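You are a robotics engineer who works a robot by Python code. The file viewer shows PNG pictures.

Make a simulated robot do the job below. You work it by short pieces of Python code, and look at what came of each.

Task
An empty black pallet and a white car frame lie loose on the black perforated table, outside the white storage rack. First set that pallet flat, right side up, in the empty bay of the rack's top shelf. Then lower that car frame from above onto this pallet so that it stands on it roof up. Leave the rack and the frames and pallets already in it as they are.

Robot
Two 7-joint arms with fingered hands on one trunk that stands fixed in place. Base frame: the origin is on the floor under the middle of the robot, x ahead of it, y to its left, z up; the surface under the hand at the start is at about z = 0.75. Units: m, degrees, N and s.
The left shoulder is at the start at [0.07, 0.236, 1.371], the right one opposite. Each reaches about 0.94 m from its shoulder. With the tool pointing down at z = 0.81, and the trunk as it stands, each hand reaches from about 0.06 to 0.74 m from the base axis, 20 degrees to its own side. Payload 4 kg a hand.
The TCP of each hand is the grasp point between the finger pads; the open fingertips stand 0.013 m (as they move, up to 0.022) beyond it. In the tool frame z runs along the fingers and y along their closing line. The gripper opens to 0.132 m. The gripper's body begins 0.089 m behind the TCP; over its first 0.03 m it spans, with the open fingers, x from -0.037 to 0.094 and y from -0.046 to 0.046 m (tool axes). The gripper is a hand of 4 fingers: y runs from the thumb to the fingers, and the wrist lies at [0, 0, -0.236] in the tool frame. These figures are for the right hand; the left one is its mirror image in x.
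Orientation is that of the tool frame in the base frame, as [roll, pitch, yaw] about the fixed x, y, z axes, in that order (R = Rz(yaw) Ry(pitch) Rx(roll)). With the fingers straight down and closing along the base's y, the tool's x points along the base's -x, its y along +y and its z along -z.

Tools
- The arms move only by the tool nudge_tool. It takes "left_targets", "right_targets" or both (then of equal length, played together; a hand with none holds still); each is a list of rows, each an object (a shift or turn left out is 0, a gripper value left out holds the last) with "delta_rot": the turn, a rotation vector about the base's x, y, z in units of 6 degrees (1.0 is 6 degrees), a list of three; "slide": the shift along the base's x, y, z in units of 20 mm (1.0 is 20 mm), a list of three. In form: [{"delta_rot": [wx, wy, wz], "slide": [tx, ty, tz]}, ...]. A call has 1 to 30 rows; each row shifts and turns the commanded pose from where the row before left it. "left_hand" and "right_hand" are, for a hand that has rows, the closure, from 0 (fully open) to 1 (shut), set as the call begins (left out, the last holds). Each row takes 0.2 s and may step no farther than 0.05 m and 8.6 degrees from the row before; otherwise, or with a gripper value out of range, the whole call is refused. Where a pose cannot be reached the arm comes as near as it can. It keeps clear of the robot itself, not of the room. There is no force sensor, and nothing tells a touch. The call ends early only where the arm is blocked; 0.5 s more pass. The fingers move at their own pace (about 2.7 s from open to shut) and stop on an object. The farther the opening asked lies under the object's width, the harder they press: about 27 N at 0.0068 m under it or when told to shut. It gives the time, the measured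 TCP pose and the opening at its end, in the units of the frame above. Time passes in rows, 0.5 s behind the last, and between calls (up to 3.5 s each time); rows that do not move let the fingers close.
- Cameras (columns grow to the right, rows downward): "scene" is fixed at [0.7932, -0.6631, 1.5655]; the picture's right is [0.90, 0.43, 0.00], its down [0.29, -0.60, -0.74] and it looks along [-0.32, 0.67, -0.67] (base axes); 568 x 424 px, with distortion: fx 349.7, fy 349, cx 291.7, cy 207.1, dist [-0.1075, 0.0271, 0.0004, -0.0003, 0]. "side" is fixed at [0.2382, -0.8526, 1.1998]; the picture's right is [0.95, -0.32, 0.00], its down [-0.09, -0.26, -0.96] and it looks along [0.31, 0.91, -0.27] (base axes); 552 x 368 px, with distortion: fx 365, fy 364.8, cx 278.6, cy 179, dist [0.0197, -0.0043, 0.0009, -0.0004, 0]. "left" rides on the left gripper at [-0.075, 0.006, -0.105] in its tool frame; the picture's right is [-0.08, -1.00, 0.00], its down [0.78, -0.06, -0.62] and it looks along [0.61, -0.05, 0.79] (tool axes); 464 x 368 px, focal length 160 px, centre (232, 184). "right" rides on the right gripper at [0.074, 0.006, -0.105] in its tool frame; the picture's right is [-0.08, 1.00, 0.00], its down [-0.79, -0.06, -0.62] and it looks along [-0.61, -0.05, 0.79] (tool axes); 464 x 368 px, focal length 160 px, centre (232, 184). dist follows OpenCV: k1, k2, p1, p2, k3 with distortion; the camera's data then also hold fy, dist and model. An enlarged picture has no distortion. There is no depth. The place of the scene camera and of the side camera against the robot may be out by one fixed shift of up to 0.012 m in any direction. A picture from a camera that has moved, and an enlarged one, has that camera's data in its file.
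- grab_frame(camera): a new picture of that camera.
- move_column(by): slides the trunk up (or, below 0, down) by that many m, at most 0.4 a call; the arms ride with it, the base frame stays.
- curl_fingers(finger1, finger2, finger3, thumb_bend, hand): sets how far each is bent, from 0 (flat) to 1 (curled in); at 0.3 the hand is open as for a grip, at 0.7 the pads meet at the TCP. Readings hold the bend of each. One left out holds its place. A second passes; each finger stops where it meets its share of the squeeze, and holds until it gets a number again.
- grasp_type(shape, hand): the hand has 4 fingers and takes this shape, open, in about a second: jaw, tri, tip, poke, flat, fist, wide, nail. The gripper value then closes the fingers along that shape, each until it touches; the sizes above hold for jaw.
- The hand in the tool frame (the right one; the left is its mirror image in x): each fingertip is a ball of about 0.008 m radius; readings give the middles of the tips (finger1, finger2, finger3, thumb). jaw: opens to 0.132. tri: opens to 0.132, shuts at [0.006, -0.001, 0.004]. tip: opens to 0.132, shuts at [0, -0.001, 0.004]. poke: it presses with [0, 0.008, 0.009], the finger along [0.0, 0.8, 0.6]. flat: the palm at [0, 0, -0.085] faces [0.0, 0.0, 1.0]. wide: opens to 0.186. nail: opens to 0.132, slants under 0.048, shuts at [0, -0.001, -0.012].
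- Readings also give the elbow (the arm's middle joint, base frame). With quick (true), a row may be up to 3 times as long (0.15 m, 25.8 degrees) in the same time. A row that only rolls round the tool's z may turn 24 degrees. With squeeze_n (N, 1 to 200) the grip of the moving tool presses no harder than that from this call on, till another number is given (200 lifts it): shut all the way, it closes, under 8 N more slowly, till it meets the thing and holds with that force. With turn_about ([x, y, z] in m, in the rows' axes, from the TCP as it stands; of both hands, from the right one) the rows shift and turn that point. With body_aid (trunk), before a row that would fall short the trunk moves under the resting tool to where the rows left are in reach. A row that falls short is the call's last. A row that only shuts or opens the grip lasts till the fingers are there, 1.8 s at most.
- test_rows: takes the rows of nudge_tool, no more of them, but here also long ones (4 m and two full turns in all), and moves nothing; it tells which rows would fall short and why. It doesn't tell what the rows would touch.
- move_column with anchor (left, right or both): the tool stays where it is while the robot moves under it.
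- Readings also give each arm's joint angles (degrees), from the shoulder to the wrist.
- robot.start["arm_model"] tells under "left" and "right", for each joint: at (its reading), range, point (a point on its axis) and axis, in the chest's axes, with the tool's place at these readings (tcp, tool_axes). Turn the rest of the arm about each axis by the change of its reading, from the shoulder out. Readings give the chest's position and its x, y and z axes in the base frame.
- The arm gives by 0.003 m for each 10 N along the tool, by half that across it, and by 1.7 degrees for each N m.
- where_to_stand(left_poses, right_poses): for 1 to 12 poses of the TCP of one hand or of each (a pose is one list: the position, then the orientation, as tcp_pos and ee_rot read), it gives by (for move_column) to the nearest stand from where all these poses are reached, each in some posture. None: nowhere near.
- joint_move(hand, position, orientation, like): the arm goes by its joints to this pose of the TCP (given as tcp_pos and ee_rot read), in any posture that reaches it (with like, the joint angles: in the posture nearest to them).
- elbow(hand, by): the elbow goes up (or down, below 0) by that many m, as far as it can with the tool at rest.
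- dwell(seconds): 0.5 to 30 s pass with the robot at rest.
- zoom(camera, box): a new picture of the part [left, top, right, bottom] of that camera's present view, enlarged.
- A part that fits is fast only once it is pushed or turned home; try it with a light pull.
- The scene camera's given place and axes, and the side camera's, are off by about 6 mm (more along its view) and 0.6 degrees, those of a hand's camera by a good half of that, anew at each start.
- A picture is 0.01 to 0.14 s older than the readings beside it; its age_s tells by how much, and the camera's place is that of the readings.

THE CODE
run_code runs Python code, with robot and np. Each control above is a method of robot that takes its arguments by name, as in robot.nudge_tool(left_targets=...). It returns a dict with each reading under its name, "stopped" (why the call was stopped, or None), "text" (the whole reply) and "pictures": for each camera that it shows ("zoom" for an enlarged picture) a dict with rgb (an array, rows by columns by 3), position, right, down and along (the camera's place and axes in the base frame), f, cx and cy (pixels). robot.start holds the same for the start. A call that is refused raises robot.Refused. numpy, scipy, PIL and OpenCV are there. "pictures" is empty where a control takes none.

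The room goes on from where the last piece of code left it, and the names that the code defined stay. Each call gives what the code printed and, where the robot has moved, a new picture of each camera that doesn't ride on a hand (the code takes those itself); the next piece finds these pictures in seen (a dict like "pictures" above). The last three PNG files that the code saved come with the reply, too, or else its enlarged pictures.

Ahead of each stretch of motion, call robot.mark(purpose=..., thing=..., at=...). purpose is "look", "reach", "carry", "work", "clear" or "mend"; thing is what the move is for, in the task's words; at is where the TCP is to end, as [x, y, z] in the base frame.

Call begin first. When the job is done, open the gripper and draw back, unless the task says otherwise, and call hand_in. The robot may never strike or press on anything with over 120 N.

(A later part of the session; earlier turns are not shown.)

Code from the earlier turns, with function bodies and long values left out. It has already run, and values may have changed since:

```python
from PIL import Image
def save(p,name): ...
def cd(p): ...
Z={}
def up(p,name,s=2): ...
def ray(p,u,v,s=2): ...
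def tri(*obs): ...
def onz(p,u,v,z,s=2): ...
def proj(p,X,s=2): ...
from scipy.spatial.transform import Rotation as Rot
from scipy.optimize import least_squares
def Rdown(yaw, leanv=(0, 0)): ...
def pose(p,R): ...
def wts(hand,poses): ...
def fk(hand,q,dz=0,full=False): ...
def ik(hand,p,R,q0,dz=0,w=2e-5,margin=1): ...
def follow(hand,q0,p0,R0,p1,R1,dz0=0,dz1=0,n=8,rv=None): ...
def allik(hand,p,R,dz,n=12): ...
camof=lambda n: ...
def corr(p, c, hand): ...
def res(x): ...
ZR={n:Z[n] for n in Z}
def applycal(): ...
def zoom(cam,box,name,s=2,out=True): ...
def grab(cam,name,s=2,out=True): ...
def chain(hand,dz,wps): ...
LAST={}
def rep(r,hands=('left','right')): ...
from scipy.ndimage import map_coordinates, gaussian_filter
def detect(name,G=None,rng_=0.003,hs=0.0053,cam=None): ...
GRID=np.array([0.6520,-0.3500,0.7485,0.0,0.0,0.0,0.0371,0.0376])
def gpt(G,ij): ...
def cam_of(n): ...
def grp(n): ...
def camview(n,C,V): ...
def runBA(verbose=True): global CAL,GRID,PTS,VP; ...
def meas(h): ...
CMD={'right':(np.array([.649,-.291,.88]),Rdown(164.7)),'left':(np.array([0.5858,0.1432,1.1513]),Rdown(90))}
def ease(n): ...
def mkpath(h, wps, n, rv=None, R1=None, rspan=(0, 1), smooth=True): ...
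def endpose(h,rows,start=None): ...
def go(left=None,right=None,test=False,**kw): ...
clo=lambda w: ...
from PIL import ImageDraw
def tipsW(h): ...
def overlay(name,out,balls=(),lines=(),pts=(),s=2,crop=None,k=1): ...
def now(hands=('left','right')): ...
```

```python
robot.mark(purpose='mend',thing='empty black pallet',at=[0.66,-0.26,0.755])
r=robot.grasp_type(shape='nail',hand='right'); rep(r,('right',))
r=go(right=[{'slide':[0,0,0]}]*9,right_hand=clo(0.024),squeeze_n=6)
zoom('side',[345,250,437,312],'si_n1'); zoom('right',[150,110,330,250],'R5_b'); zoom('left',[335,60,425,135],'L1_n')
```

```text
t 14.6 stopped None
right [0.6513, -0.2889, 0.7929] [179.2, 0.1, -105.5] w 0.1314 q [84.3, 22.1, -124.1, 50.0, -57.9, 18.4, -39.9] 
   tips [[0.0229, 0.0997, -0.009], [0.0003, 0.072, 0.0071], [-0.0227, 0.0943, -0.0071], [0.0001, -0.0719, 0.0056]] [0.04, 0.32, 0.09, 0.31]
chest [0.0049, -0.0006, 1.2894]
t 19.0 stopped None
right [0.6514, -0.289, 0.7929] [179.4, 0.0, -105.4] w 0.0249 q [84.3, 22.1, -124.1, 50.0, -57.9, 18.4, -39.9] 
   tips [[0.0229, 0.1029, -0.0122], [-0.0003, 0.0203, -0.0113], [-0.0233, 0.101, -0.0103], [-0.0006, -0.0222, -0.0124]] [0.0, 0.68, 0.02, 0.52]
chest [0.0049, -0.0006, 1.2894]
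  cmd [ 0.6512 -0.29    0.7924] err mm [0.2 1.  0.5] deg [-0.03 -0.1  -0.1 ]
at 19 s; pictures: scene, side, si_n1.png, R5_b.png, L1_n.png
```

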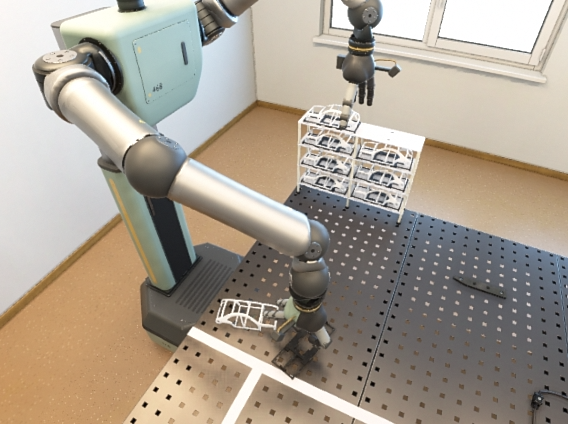

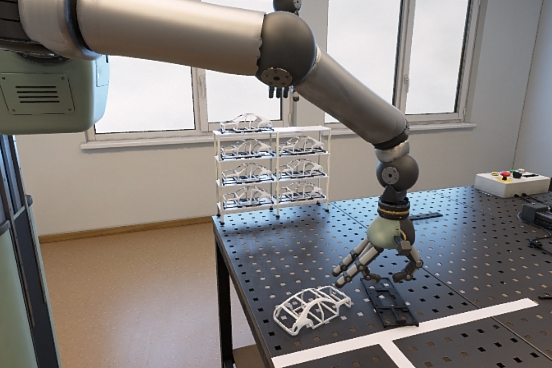

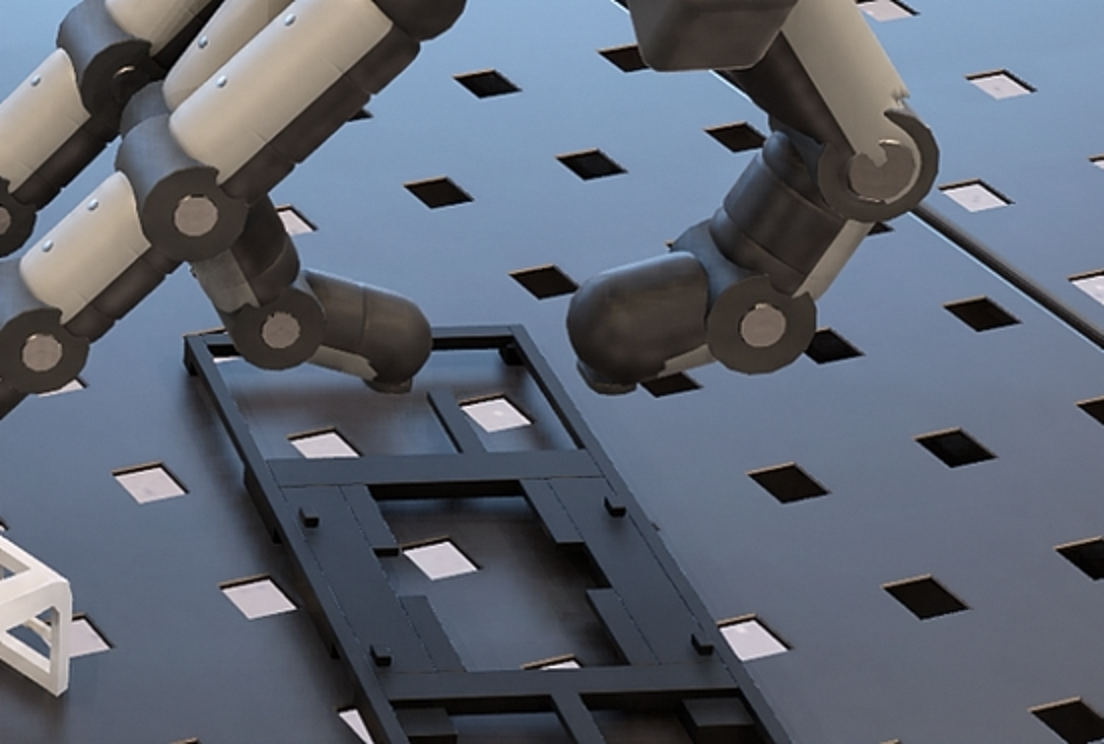

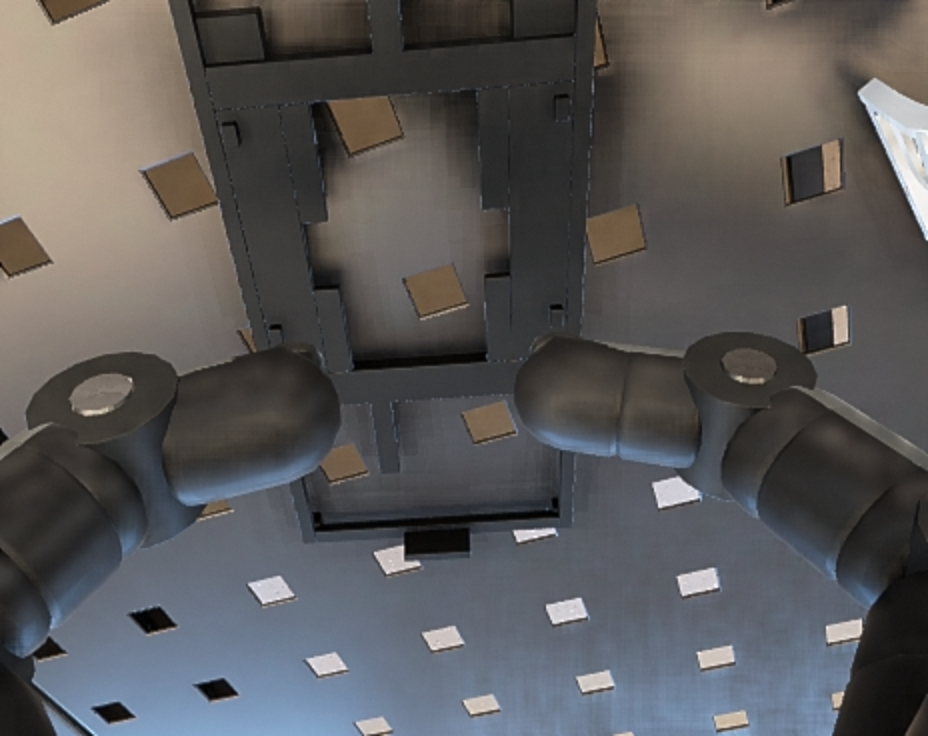

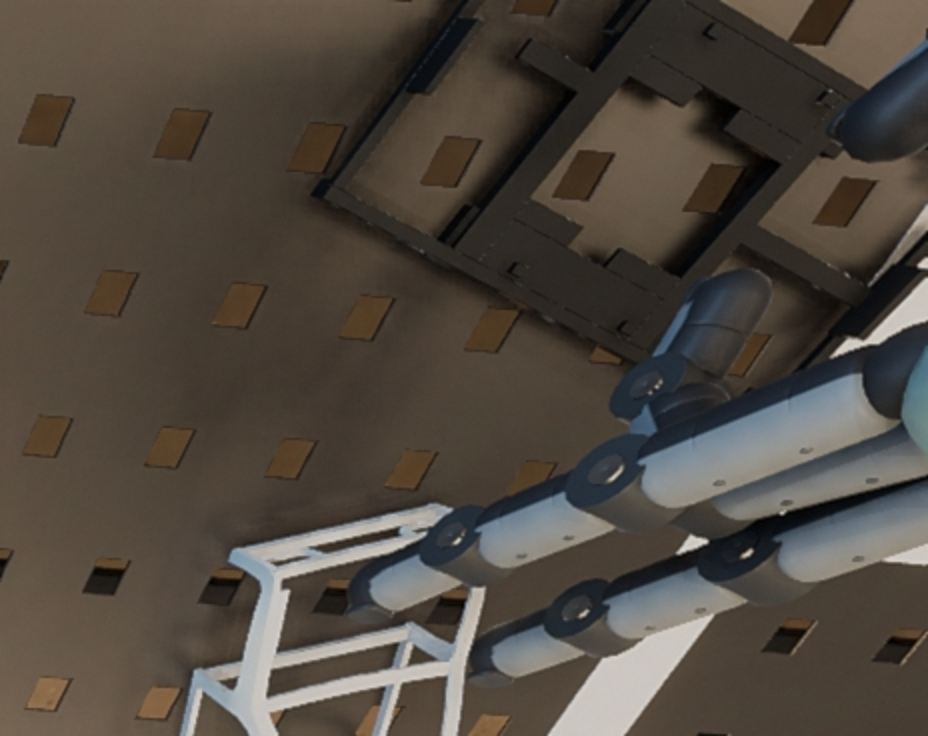

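```python
zt=0.7570
for nm,o in {'FL g2':('si_g2',509,685),'FR g2':('si_g2',924,668),'RR g2':('si_g2',567,109),'FL g3':('si_g3',518,692),'FR g3':('si_g3',862,679),'RR g3':('si_g3',561,218),'RL g3':('si_g3',283,228),'FL 0':('si_pal',491,686),'FR 0':('si_pal',906,668),'RR 0':('si_pal',547,109),'RL 0':('si_pal',209,121)}.items(): print(nm,onz(*o,zt))
def rect(name,O,ex,ey,xr,yr,st=0.0002,gamma=None):
    p=Z[name]; xs=np.arange(xr[0],xr[1],st); ys=np.arange(yr[1],yr[0],-st); XX,YY=np.meshgrid(xs,ys)
    P3=np.array(O)+XX.reshape(-1,1)*ex+YY.reshape(-1,1)*ey; uv=proj(p,P3,1); im=np.asarray(p['rgb']).astype(float)
    a=np.stack([map_coordinates(im[...,c],[uv[:,1],uv[:,0]],order=3,mode='constant').reshape(XX.shape) for c in range(3)],-1)
    if gamma: a=255*np.clip(a/gamma[0],0,1)**gamma[1]
    im=Image.fromarray(np.clip(a,0,255).astype(np.uint8)); d=ImageDraw.Draw(im)
    for x in np.arange(np.ceil(xr[0]*100),xr[1]*100):
        u=(x/100-xr[0])/st; d.line([(u,0),(u,8)],fill=(255,0,0)); d.text((u+2,8),str(int(x*10)),fill=(255,0,0))
    for y in np.arange(np.ceil(yr[0]*100),yr[1]*100):
        v=(yr[1]-y/100)/st; d.line([(0,v),(8,v)],fill=(255,0,0)); d.text((10,v-5),str(int(y*10)),fill=(255,0,0))
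    return im
def stack(ims,out):
    o=Image.new('RGB',(max(i.width for i in ims),sum(i.height for i in ims))); y=0
    for i in ims: o.paste(i,(0,y)); y+=i.height
    o.save(out+'.png')
def hv(deg): return np.array([np.cos(np.radians(deg)),np.sin(np.radians(deg)),0])
O0=np.mean([PTS[k] for k in('FL','FR','RL','RR')],0); print(O0)
ex,ey=hv(74.68),hv(164.68)
a=np.array(rect('R1_a',O0,ex,ey,(-.1,.1),(-.04,.04),gamma=(170,0.8))); b=np.array(rect('R1_b',O0,ex,ey,(-.1,.1),(-.04,.04),gamma=(170,0.8))); a[:,380:]=b[:,380:]
stack([Image.fromarray(a),rect('R5_b',O0,ex,ey,(-.1,.1),(-.04,.04),gamma=(170,0.8))],'o1')
a=np.asarray(Z['si_n1']['rgb']).astype(float); im=Image.fromarray((255*np.clip(a/160,0,1)**0.7).astype(np.uint8)); im.crop((150,120,350,210)).resize((1200,540),Image.BICUBIC).save('o2.png')
a=np.asarray(Z['si_pal']['rgb']).astype(float); im=Image.fromarray((255*np.clip(a/110,0,1)**0.7).astype(np.uint8)); im.crop((120,100,420,290)).resize((1200,760),Image.BICUBIC).save('o3.png')
```

```text
FL g2 [ 0.6007 -0.363   0.757 ]
FR g2 [ 0.6644 -0.3802  0.757 ]
RR g2 [ 0.709  -0.2214  0.757 ]
FL g3 [ 0.6006 -0.3621  0.757 ]
FR g3 [ 0.6643 -0.3796  0.757 ]
RR g3 [ 0.7073 -0.2205  0.757 ]
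RL g3 [ 0.6439 -0.2038  0.757 ]
FL 0 [ 0.5979 -0.3624  0.757 ]
FR 0 [ 0.6617 -0.3793  0.757 ]
RR 0 [ 0.7054 -0.2202  0.757 ]
RL 0 [ 0.6416 -0.2033  0.757 ]
[ 0.6516 -0.2915  0.757 ]
at 19 s; pictures: o1.png, o2.png, o3.png
```

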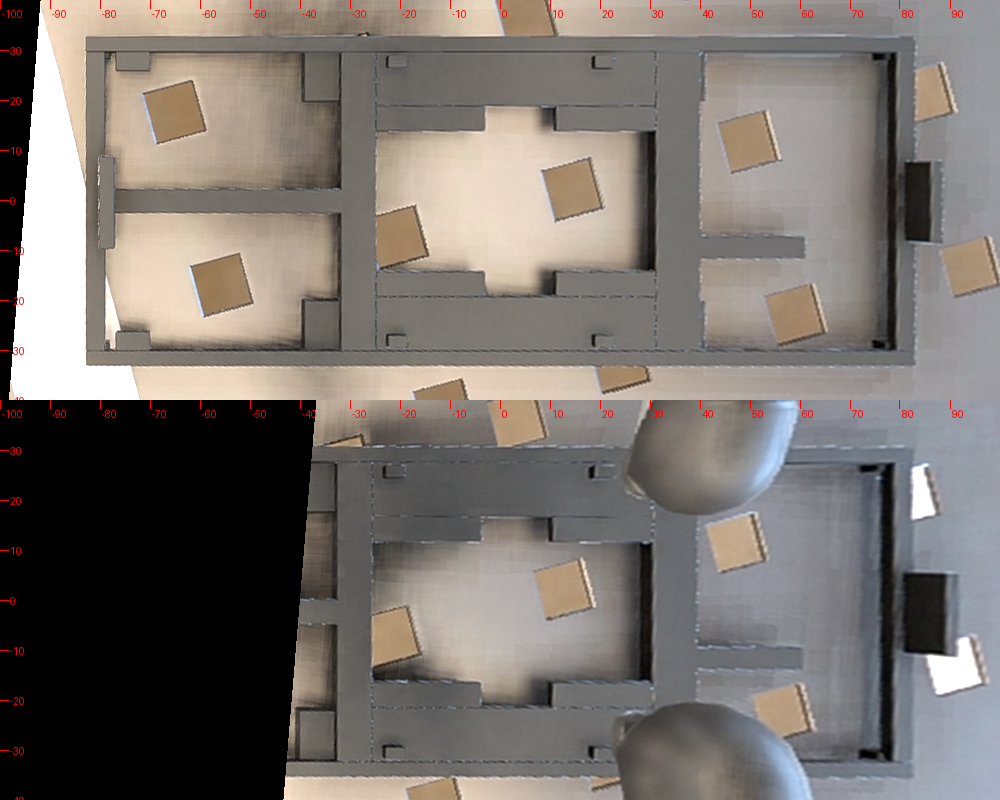

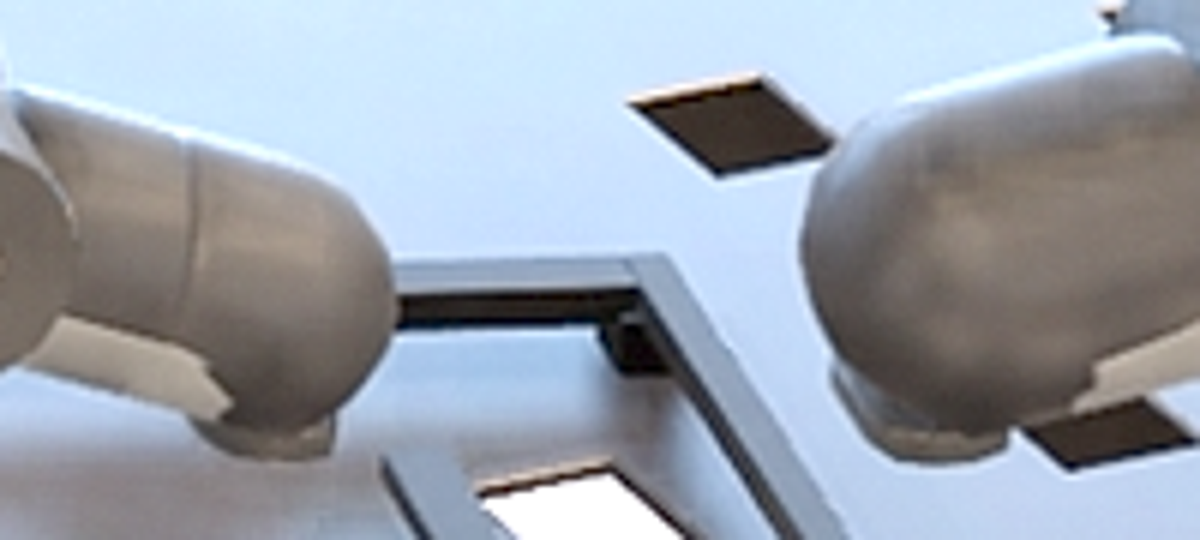

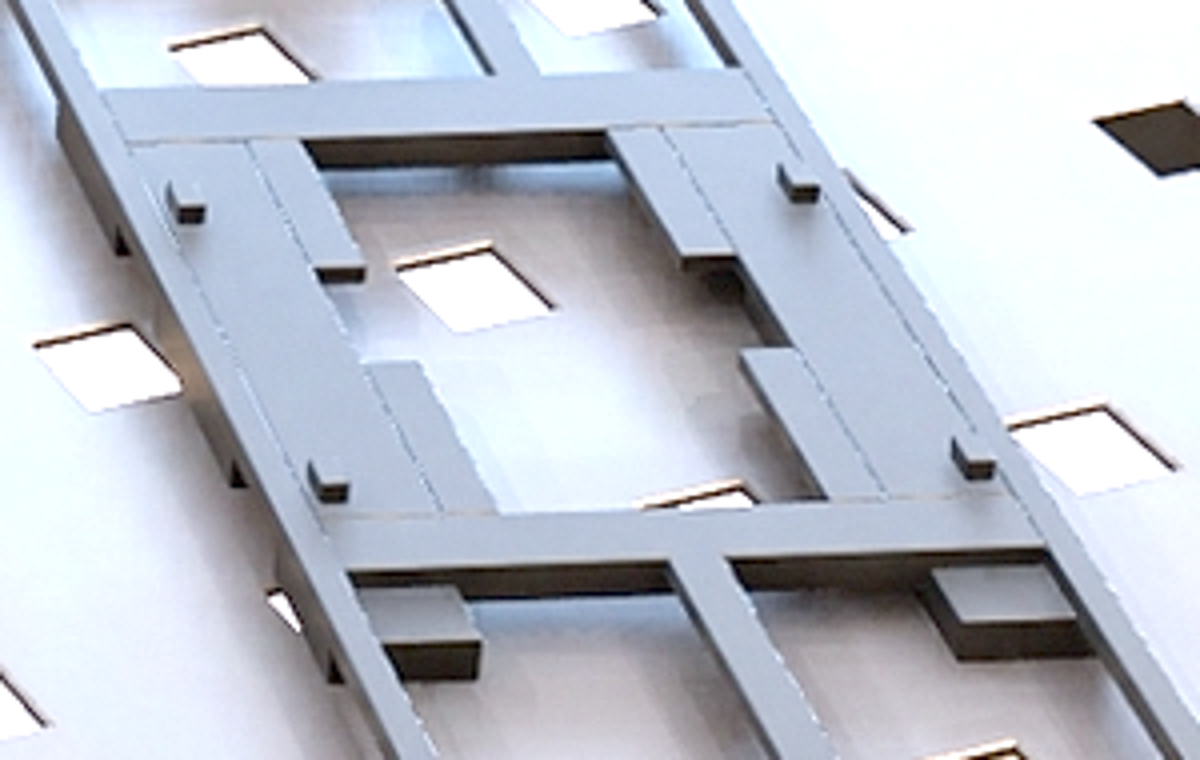

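```python
PC=np.array([0.6538,-0.2920,0]); ph=74.8
G=PC-0.007*hv(ph)-0.0239*hv(ph+90); print(G)
tz=CMD['right'][1].apply([0,0,1])
rowsA=mkpath('right',[[G[0],G[1],0.790]],10,rv=tz*np.radians(179.9))
pA,RA=endpose('right',rowsA); print(RA.as_euler('xyz',degrees=True),Rdown(ph-90).as_euler('xyz',degrees=True))
sv=CMD['right']; CMD['right']=(pA,RA)
rowsB=mkpath('right',[[G[0],G[1],0.764]],3,R1=Rdown(ph-90)); CMD['right']=endpose('right',rowsB)
rowsC=mkpath('right',[[G[0],G[1],0.750]],2); CMD['right']=endpose('right',rowsC)
rowsD=mkpath('right',[[G[0],G[1],0.775],[0.58,0.0,0.775],[0.58,0,0.75]],14,rv=np.array([0,0,np.radians(15.2)]))
CMD['right']=sv
go(right=rowsA+rowsB+rowsC+rowsD,test=True)
q=np.array(LAST['right_joint angles']); q,e=follow('right',q,*CMD['right'],[G[0],G[1],.75],Rdown(ph-90),-.08,-.08,10,rv=np.array([0,0,-np.pi])); print(q.round(),e)
q,e=follow('right',q,[G[0],G[1],.75],Rdown(ph-90),[.58,0,.75],Rdown(0),-.08,-.08,10); print(q.round(),e)
```

```text
[ 0.675 -0.305  0.   ]
[-179.3      -0.0012   74.8   ] [-180.     0.    74.8]
right_targets 29 max step 0.0351 18.0
every row is in reach
right fingertips at the last pose, as now bent (base frame): [[0.683, 0.023, 0.762], [0.6, 0.0, 0.761], [0.681, -0.023, 0.76], [0.558, 0.0, 0.762]]
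[  71.    7. -131.   13.  -56.   34.  129.] 5.422862692726944e-05
[ 67. -21. -96.   3. -72.  -4. 115.] 0.01592862340016481
at 19 s; pictures: scene, side
```

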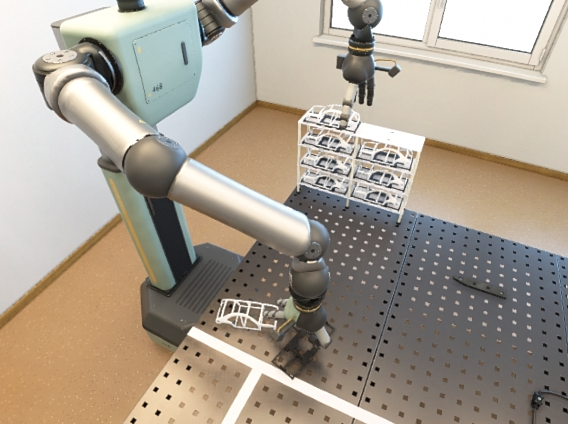

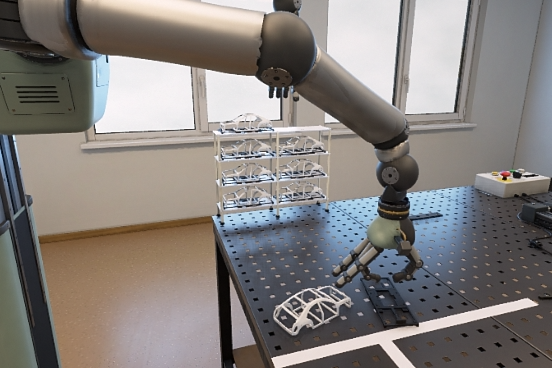

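```python
robot.mark(purpose='mend',thing='empty black pallet',at=[0.675,-0.305,0.75])
sv=CMD['right']; tz=sv[1].apply([0,0,1])
rowsA=mkpath('right',[[G[0],G[1],0.794]],9,rv=tz*np.radians(174))
CMD['right']=endpose('right',rowsA); rowsB=mkpath('right',[[G[0],G[1],0.7935]],1,R1=Rdown(ph-90)); CMD['right']=sv
try:
    r=go(right=rowsA+rowsB)
except robot.Refused as e:
    print('refused',e)
    r=go(right=mkpath('right',[[G[0],G[1],0.7935]],22,rv=(Rot.from_rotvec(np.radians([0,0,-179.9]))).as_rotvec()))
def column(by,**kw):
    r=robot.move_column(by=by,**kw); rep(r)
    for h in CMD:
        if kw.get('anchor') not in(h,'both'): CMD[h]=(CMD[h][0]+[0,0,by],CMD[h][1])
    return r
if r['stopped'] is None: column(-0.03)
print(CMD['right'][0],CMD['right'][1].as_euler('xyz',degrees=True))
zoom('side',[350,265,442,327],'si_n2'); zoom('right',[130,100,330,250],'R6_b')
```

```text
refused row 2 steps farther than a row can; nothing moved
t 24.0 stopped None
right [0.6756, -0.3049, 0.7932] [179.4, 0.2, 74.7] w 0.0249 q [73.2, 15.1, -88.7, 19.4, -72.8, -2.8, 109.0] 
   tips [[0.0229, 0.1029, -0.0122], [-0.0003, 0.0203, -0.0113], [-0.0233, 0.101, -0.0103], [-0.0006, -0.0222, -0.0124]] [0.0, 0.68, 0.02, 0.52]
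chest [0.0063, -0.0023, 1.2895]
  cmd [ 0.675  -0.305   0.7935] err mm [ 0.6  0.1 -0.3] deg [-0.17  0.15 -0.1 ]
t 25.0 stopped None
left [0.5851, 0.1429, 1.1225] [-180.0, -0.1, 180.0] w 0.132 q [127.5, 19.2, -120.5, 84.1, -77.7, 36.4, -120.8] 
   tips [[-0.0231, 0.0744, 0.0046], [0.0, 0.0742, 0.0049], [0.0231, 0.074, 0.0047], [0.0004, -0.076, 0.0029]] [0.3, 0.3, 0.3, 0.3]
right [0.6773, -0.305, 0.764] [179.3, 0.2, 74.8] w 0.0249 q [73.2, 14.1, -88.8, 17.3, -72.7, -2.4, 107.9] 
   tips [[0.0229, 0.1029, -0.0122], [-0.0003, 0.0203, -0.0113], [-0.0233, 0.101, -0.0103], [-0.0006, -0.0222, -0.0124]] [0.0, 0.68, 0.02, 0.52]
chest [0.0053, -0.0005, 1.2602]
[ 0.675  -0.305   0.7635] [179.3   0.   74.8]
at 25 s; pictures: scene, side, si_n2.png, R6_b.png
```

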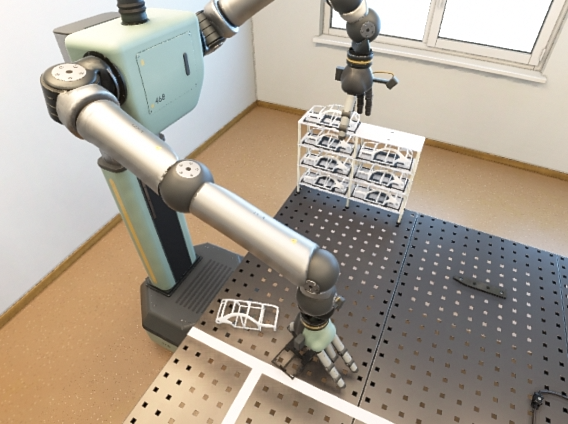

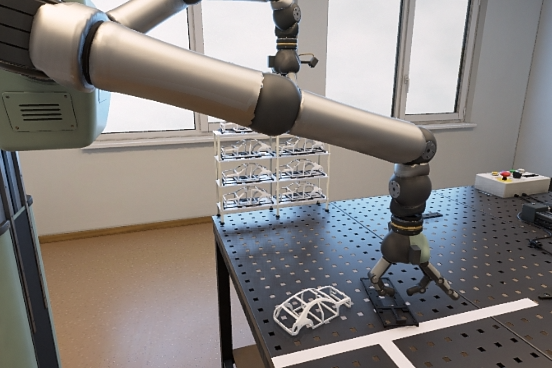

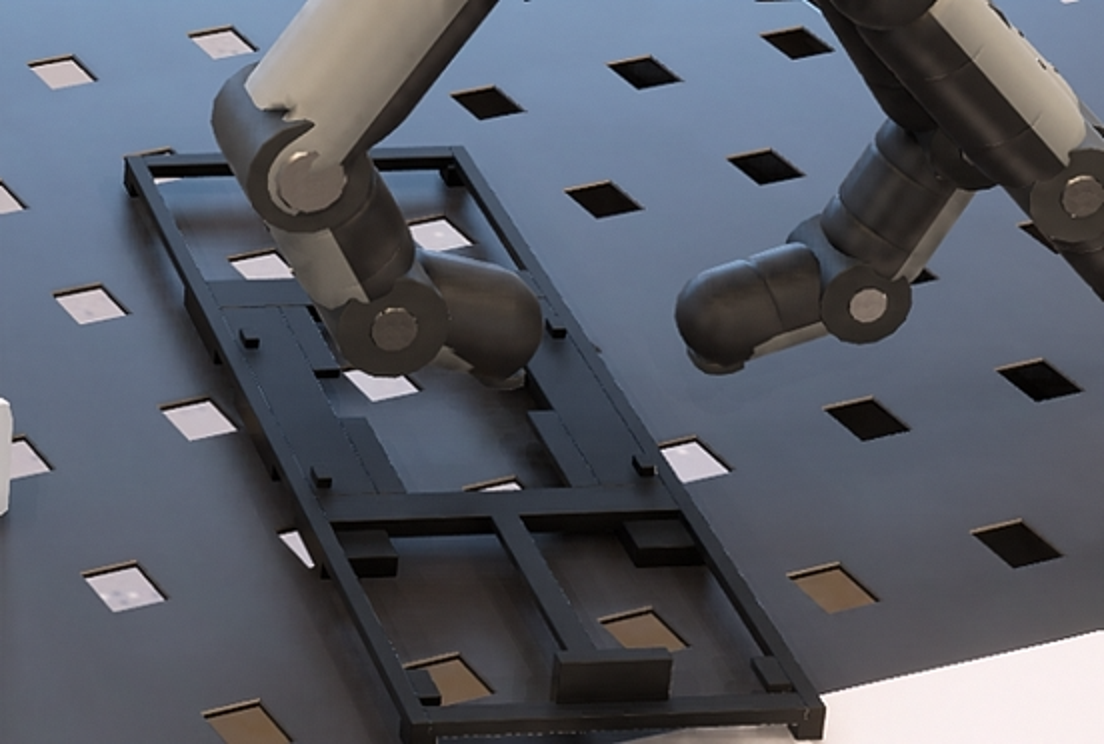

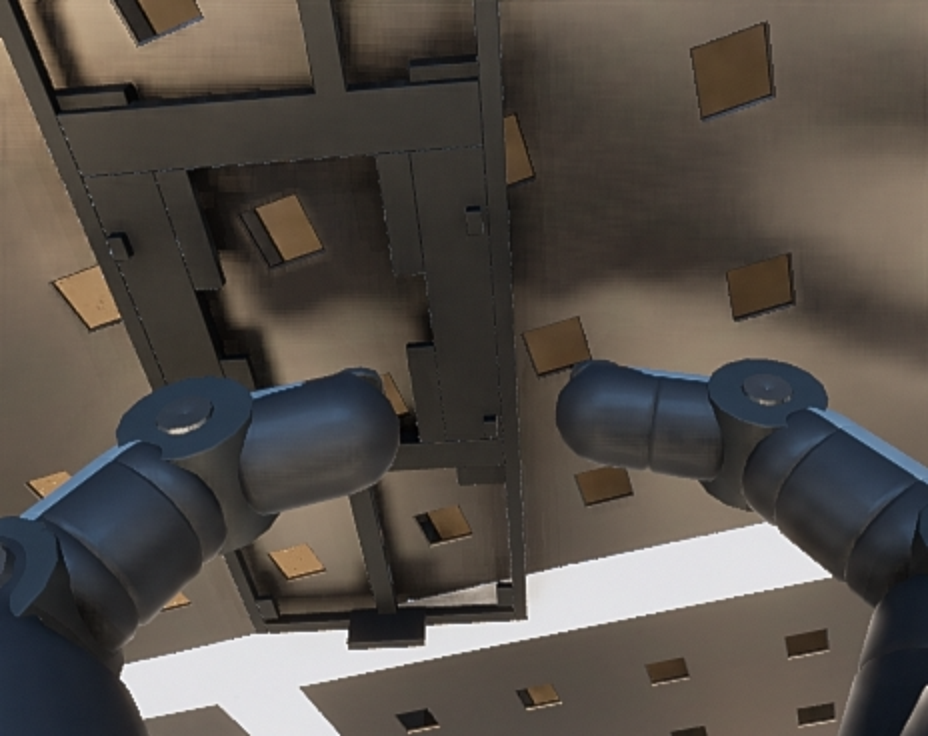

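```python
def intool(name,h,pose_=None):
    p,R=pose_ or meas(h); c=ZR[name]; return R.inv().apply(np.array(c['position'])-p), R.inv().apply(np.array([c['right'],c['down'],c['along']]))
print(intool('R6_b','right')); print(intool('R6_b','right',CMD['right']))
def pnp(name,X,uv,sp=0.002,sr=0.3):
    X=np.array(X);uv=np.array(uv,float); base=Z[name]
    s=least_squares(lambda c:np.r_[(proj(corr(base,c,True),X)-uv).ravel(),c[:3]/sp,c[3:]/sr],np.zeros(6),x_scale='jac')
    print('pnp',name,(s.x[:3]*1000).round(2),s.x[3:].round(2),'rms',np.sqrt((s.fun[:-6]**2).mean()).round(2)); Z[name]=corr(base,s.x,True); return s.x
def ij(name,u,v):
    X=onz(name,u,v,GRID[2]); return np.round((X-GRID[:3])[:2]/GRID[6:8])
hs=[(732,70),(760,286),(557,346),(604,485),(667,670),(807,643),(418,720),(297,561),(443,523),(810,713)]
pnp('R6_b',gpt(GRID,[ij('R6_b',*h) for h in hs]),hs)
def topal(X,c=None,h=None):
    c=PC if c is None else c; h=ph if h is None else h; d=np.array(X)-[c[0],c[1],GRID[2]]; return (np.array([d@hv(h),d@hv(h+90),d[2]])*1000).round(1)
print('thumb',topal(tri(('R6_b',340,430),('si_n2',487,318))[0]),'finger',topal(tri(('R6_b',605,412),('si_n2',721,313))[0]))
p,R=CMD['right']; T=p+R.apply(np.array(LAST['right_fingertips'])); print([topal(t) for t in T])
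for o in [('R6_b',526,618),('R6_b',254,633),('R6_b',408,344),('R6_b',377,154),('si_n2',822,701),('si_n2',409,716),('si_n2',463,147),('si_n2',126,156)]: print(o,topal(onz(*o,0.757)))
overlay('R6_b','o1',[(T[1],0.0077),(T[3],0.0093)]); overlay('si_n2','o2',[(T[1],0.0077),(T[3],0.0093)])
```

```text
(array([ 0.074 ,  0.0069, -0.1047]), array([[-0.0775,  0.9969,  0.0019],
       [-0.7859, -0.06  , -0.6155],
       [-0.6136, -0.0492,  0.7881]]))
(array([ 0.075 ,  0.0091, -0.1049]), array([[-0.0774,  0.9969,  0.0016],
       [-0.7837, -0.0599, -0.6183],
       [-0.6163, -0.0492,  0.786 ]]))
pnp R6_b [-1.49  0.1   0.3 ] [ 0.11  0.21 -0.06] rms 1.26
thumb [-5.5 -4.8 26.1] finger [ -5.7 -45.8  25.6]
[array([  15.9, -126.6,   25.9]), array([ -7.3, -44.1,  24. ]), array([ -30.3, -124.8,   24. ]), array([-7.6, -1.6, 24.6])]
('R6_b', 526, 618) [-83.6 -32.5   6. ]
('R6_b', 254, 633) [-83.7  33.8   6. ]
('R6_b', 408, 344) [ -3.6 -14.4   6. ]
('R6_b', 377, 154) [ 29.8 -14.2   6. ]
('si_n2', 822, 701) [-81.6 -32.7   6. ]
('si_n2', 409, 716) [-81.3  32.9   6. ]
('si_n2', 463, 147) [ 82.  -32.9   6. ]
('si_n2', 126, 156) [82.6 32.5  6. ]
at 25 s; pictures: o1.png, o2.png
```

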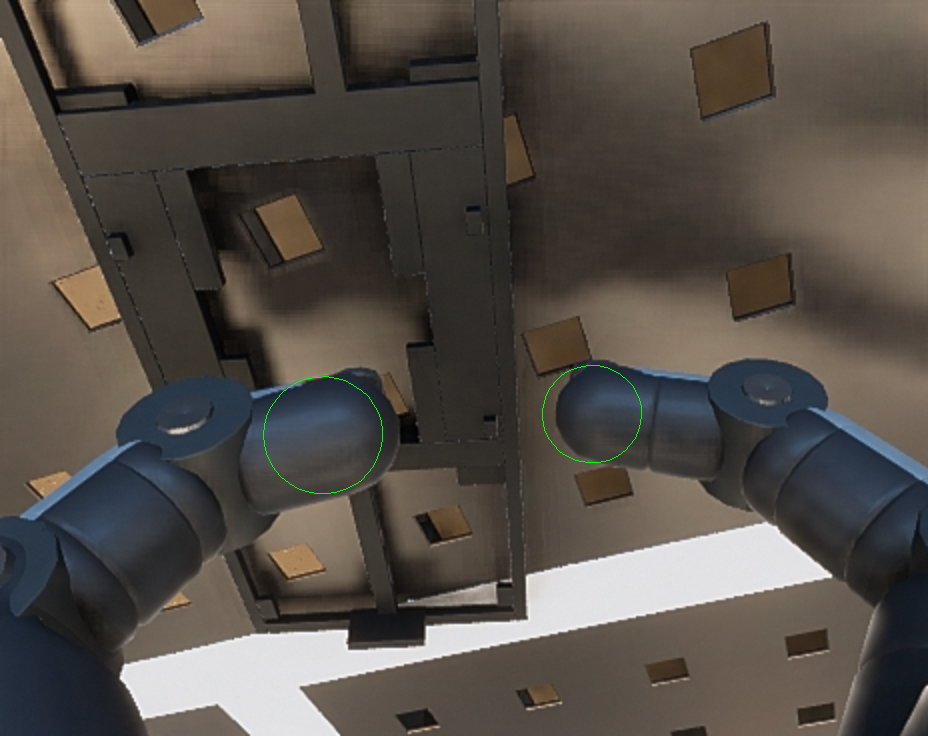

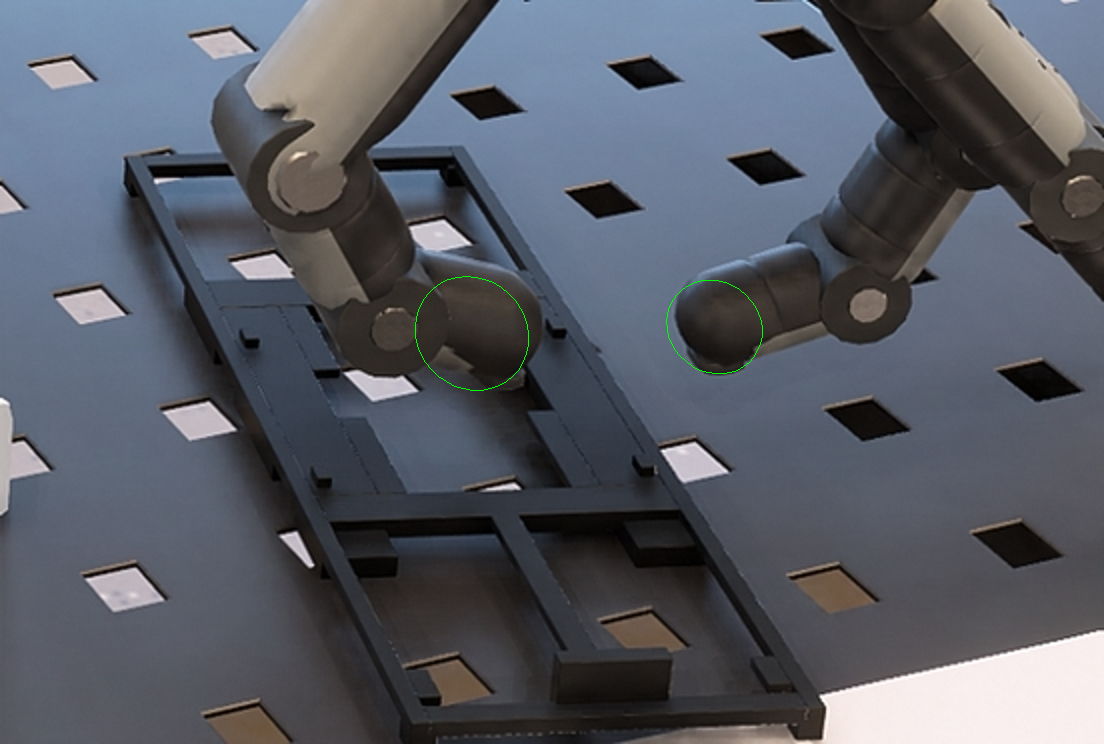

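```python
tgt=CMD['right'][0]+0.0023*hv(ph+90)-0.0014*hv(ph)+[0,0,-0.0144]
r=go(right=mkpath('right',[CMD['right'][0]*[0,0,1]+tgt*[1,1,0]+[0,0,-0.005],tgt],4,R1=Rdown(ph-90),rspan=(0,0.5)))
r=go(right=[{'slide':[0,0,0]}]*3,right_hand=1.0,squeeze_n=5)
zoom('side',[350,265,442,327],'si_n3'); zoom('right',[170,140,290,235],'R7_b')
```

```text
t 26.5 stopped None
right [0.6734, -0.3038, 0.7496] [-179.7, 0.1, 74.8] w 0.0244 q [73.8, 10.3, -108.6, 14.1, -68.6, 16.0, 114.7] 
   tips [[0.0229, 0.1029, -0.0122], [-0.0003, 0.0203, -0.0113], [-0.0233, 0.101, -0.0103], [-0.0006, -0.0222, -0.0124]] [0.0, 0.68, 0.02, 0.52]
chest [0.0056, -0.0003, 1.2597]
  cmd [ 0.6724 -0.3058  0.7491] err mm [1.  2.  0.5] deg [-0.02  0.32 -0.  ]
t 28.0 stopped None
right [0.676, -0.3044, 0.7504] [179.7, 0.1, 74.8] w 0.0133 q [73.8, 10.3, -108.1, 14.0, -68.3, 15.3, 114.5] 
   tips [[0.0229, 0.0959, -0.0055], [-0.0002, 0.013, -0.0117], [-0.0227, 0.0955, -0.0067], [0.0002, -0.0173, -0.0131]] [0.08, 0.72, 0.08, 0.55]
chest [0.0053, -0.0002, 1.2598]
  cmd [ 0.6724 -0.3058  0.7491] err mm [3.6 1.4 1.3] deg [-0.18 -0.26  0.  ]
at 28 s; pictures: scene, side, si_n3.png, R7_b.png
```

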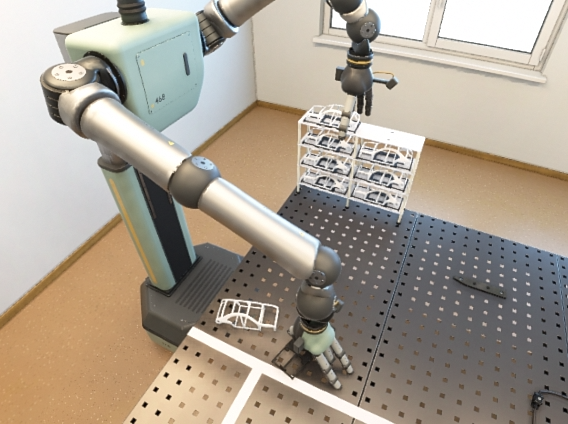

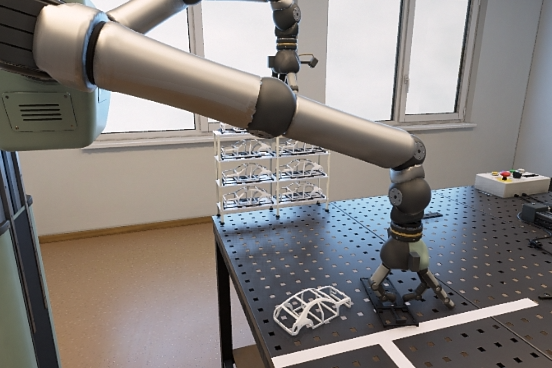

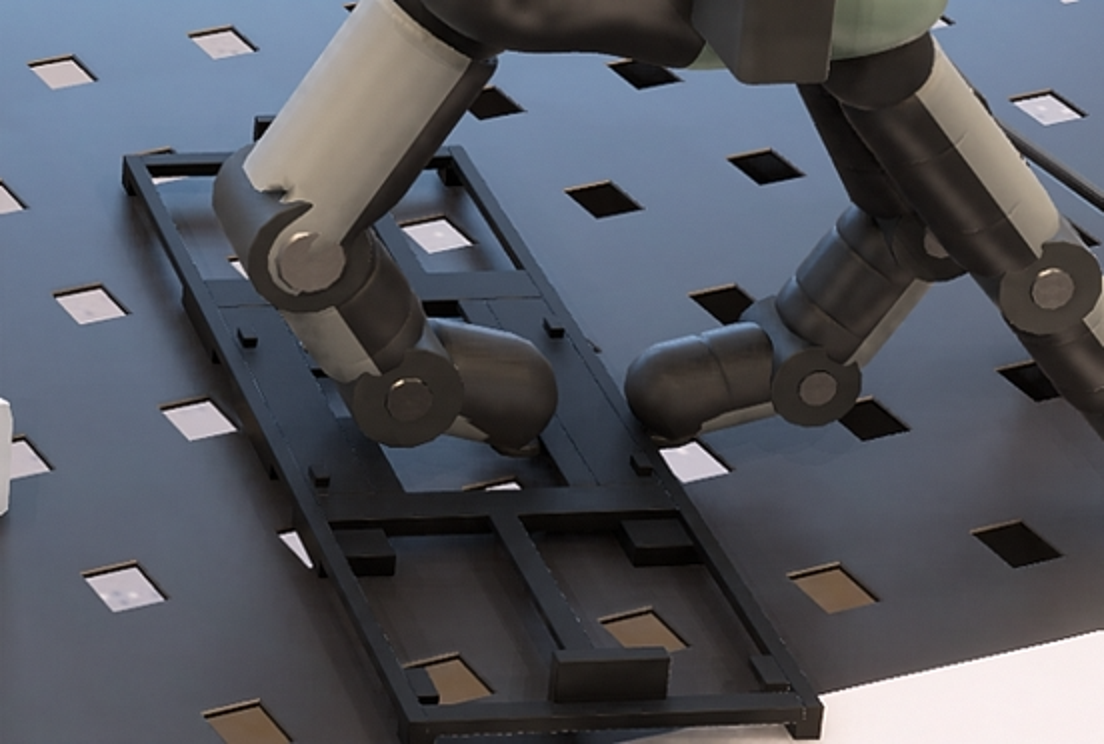

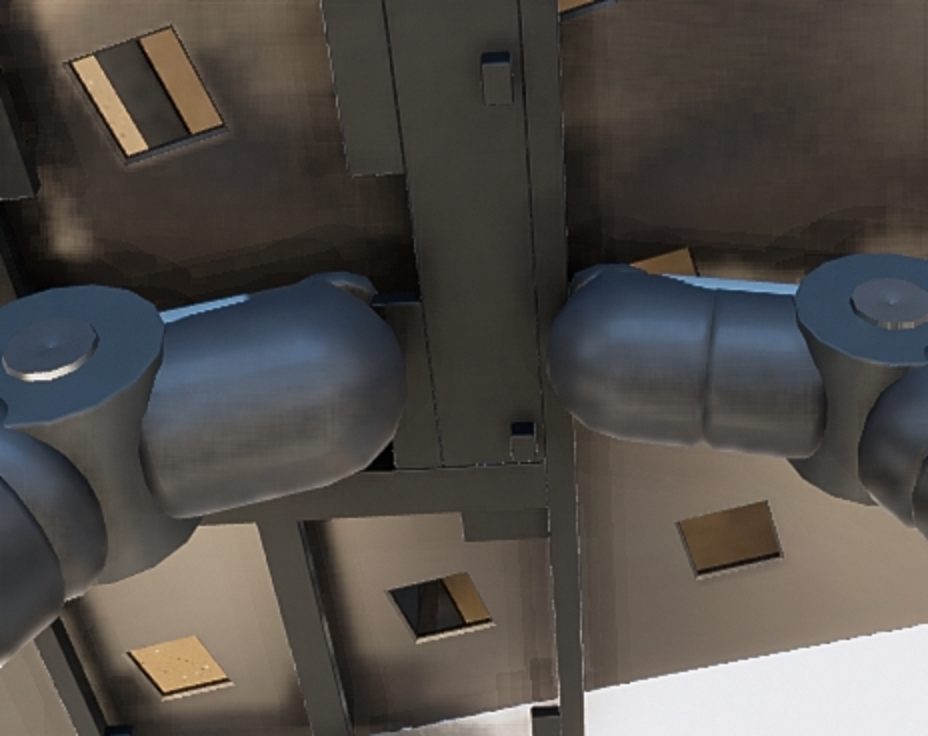

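```python
zoom('side',[385,262,477,324],'si_n4'); zoom('scene',[275,330,370,401],'sc_n4')
T=tipsW('right'); print(T)
overlay('si_n4','o1',[(t,0.0077) for t in T[:3]]+[(T[3],0.0093)])
```

```text
[[ 0.7745 -0.3074  0.7564]
 [ 0.6884 -0.308   0.7622]
 [ 0.7622 -0.3513  0.7576]
 [ 0.6593 -0.2996  0.7634]]
at 28 s; pictures: si_n4.png, sc_n4.png, o1.png
```

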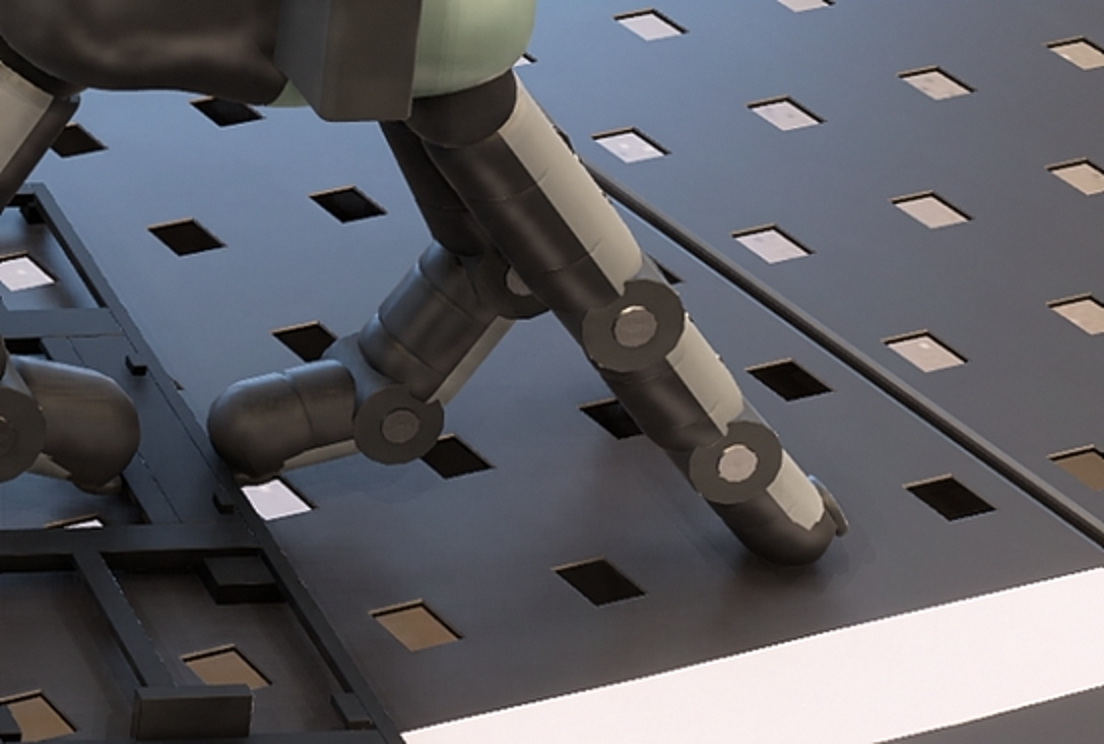

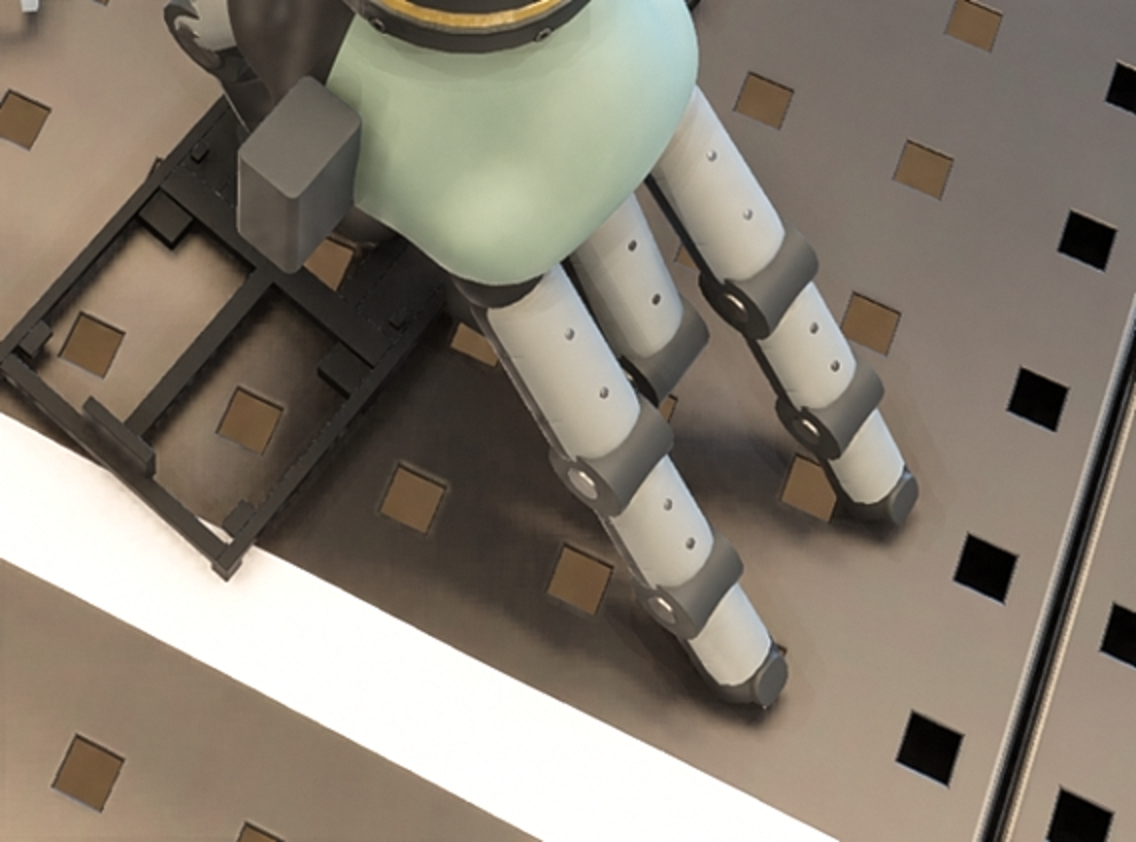

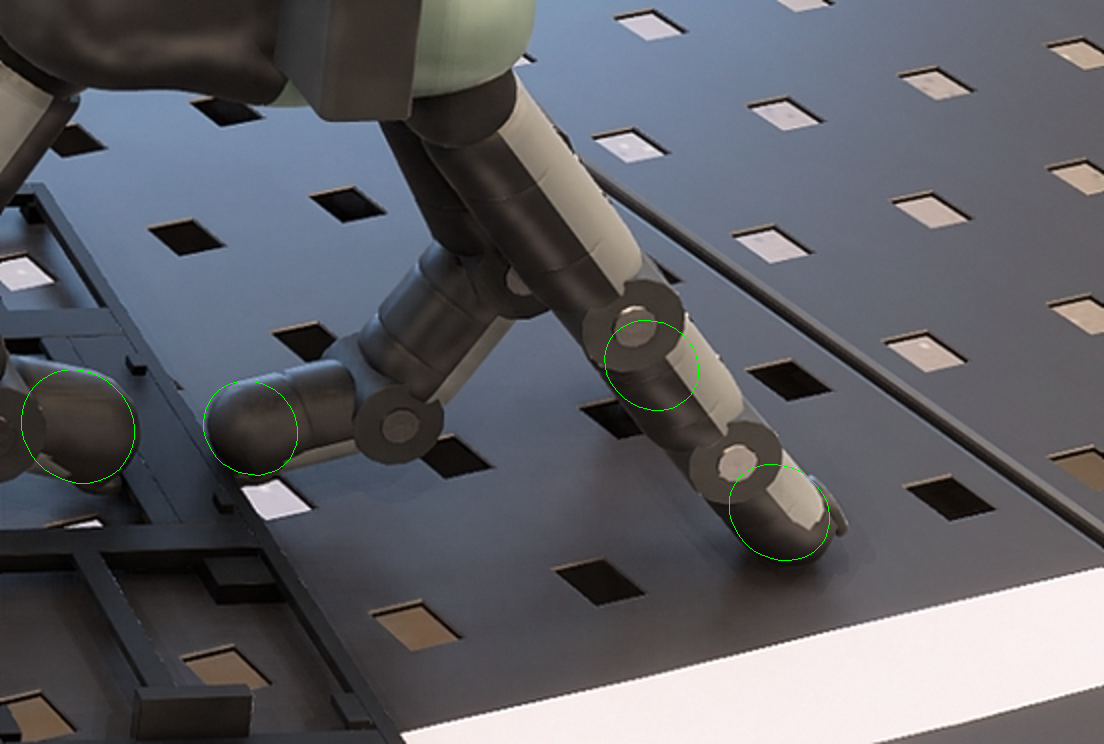

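```python
robot.mark(purpose='carry',thing='empty black pallet',at=[0.58,0.0,0.752])
r=go(right=[{'slide':[0,0,d/0.02]} for d in(0.002,0.002,0.002,0.003,0.003)])
zoom('side',[350,262,465,335],'si_n5'); zoom('right',[170,140,290,235],'R8_b')
```

```text
t 30.2 stopped None
right [0.6705, -0.3041, 0.7599] [-179.9, 0.1, 74.8] w 0.0125 q [76.0, 17.4, -104.5, 28.3, -69.1, 9.5, 119.6] 
   tips [[0.0235, 0.0878, 0.0003], [-0.0002, 0.013, -0.0117], [-0.0229, 0.0917, -0.0026], [0.0002, -0.0173, -0.0131]] [0.17, 0.72, 0.12, 0.55]
chest [0.0057, -0.0009, 1.2599]
  cmd [ 0.6724 -0.3058  0.7611] err mm [-1.9  1.7 -1.2] deg [-0.07  0.12 -0.  ]
at 30 s; pictures: scene, side, si_n5.png, R8_b.png
```

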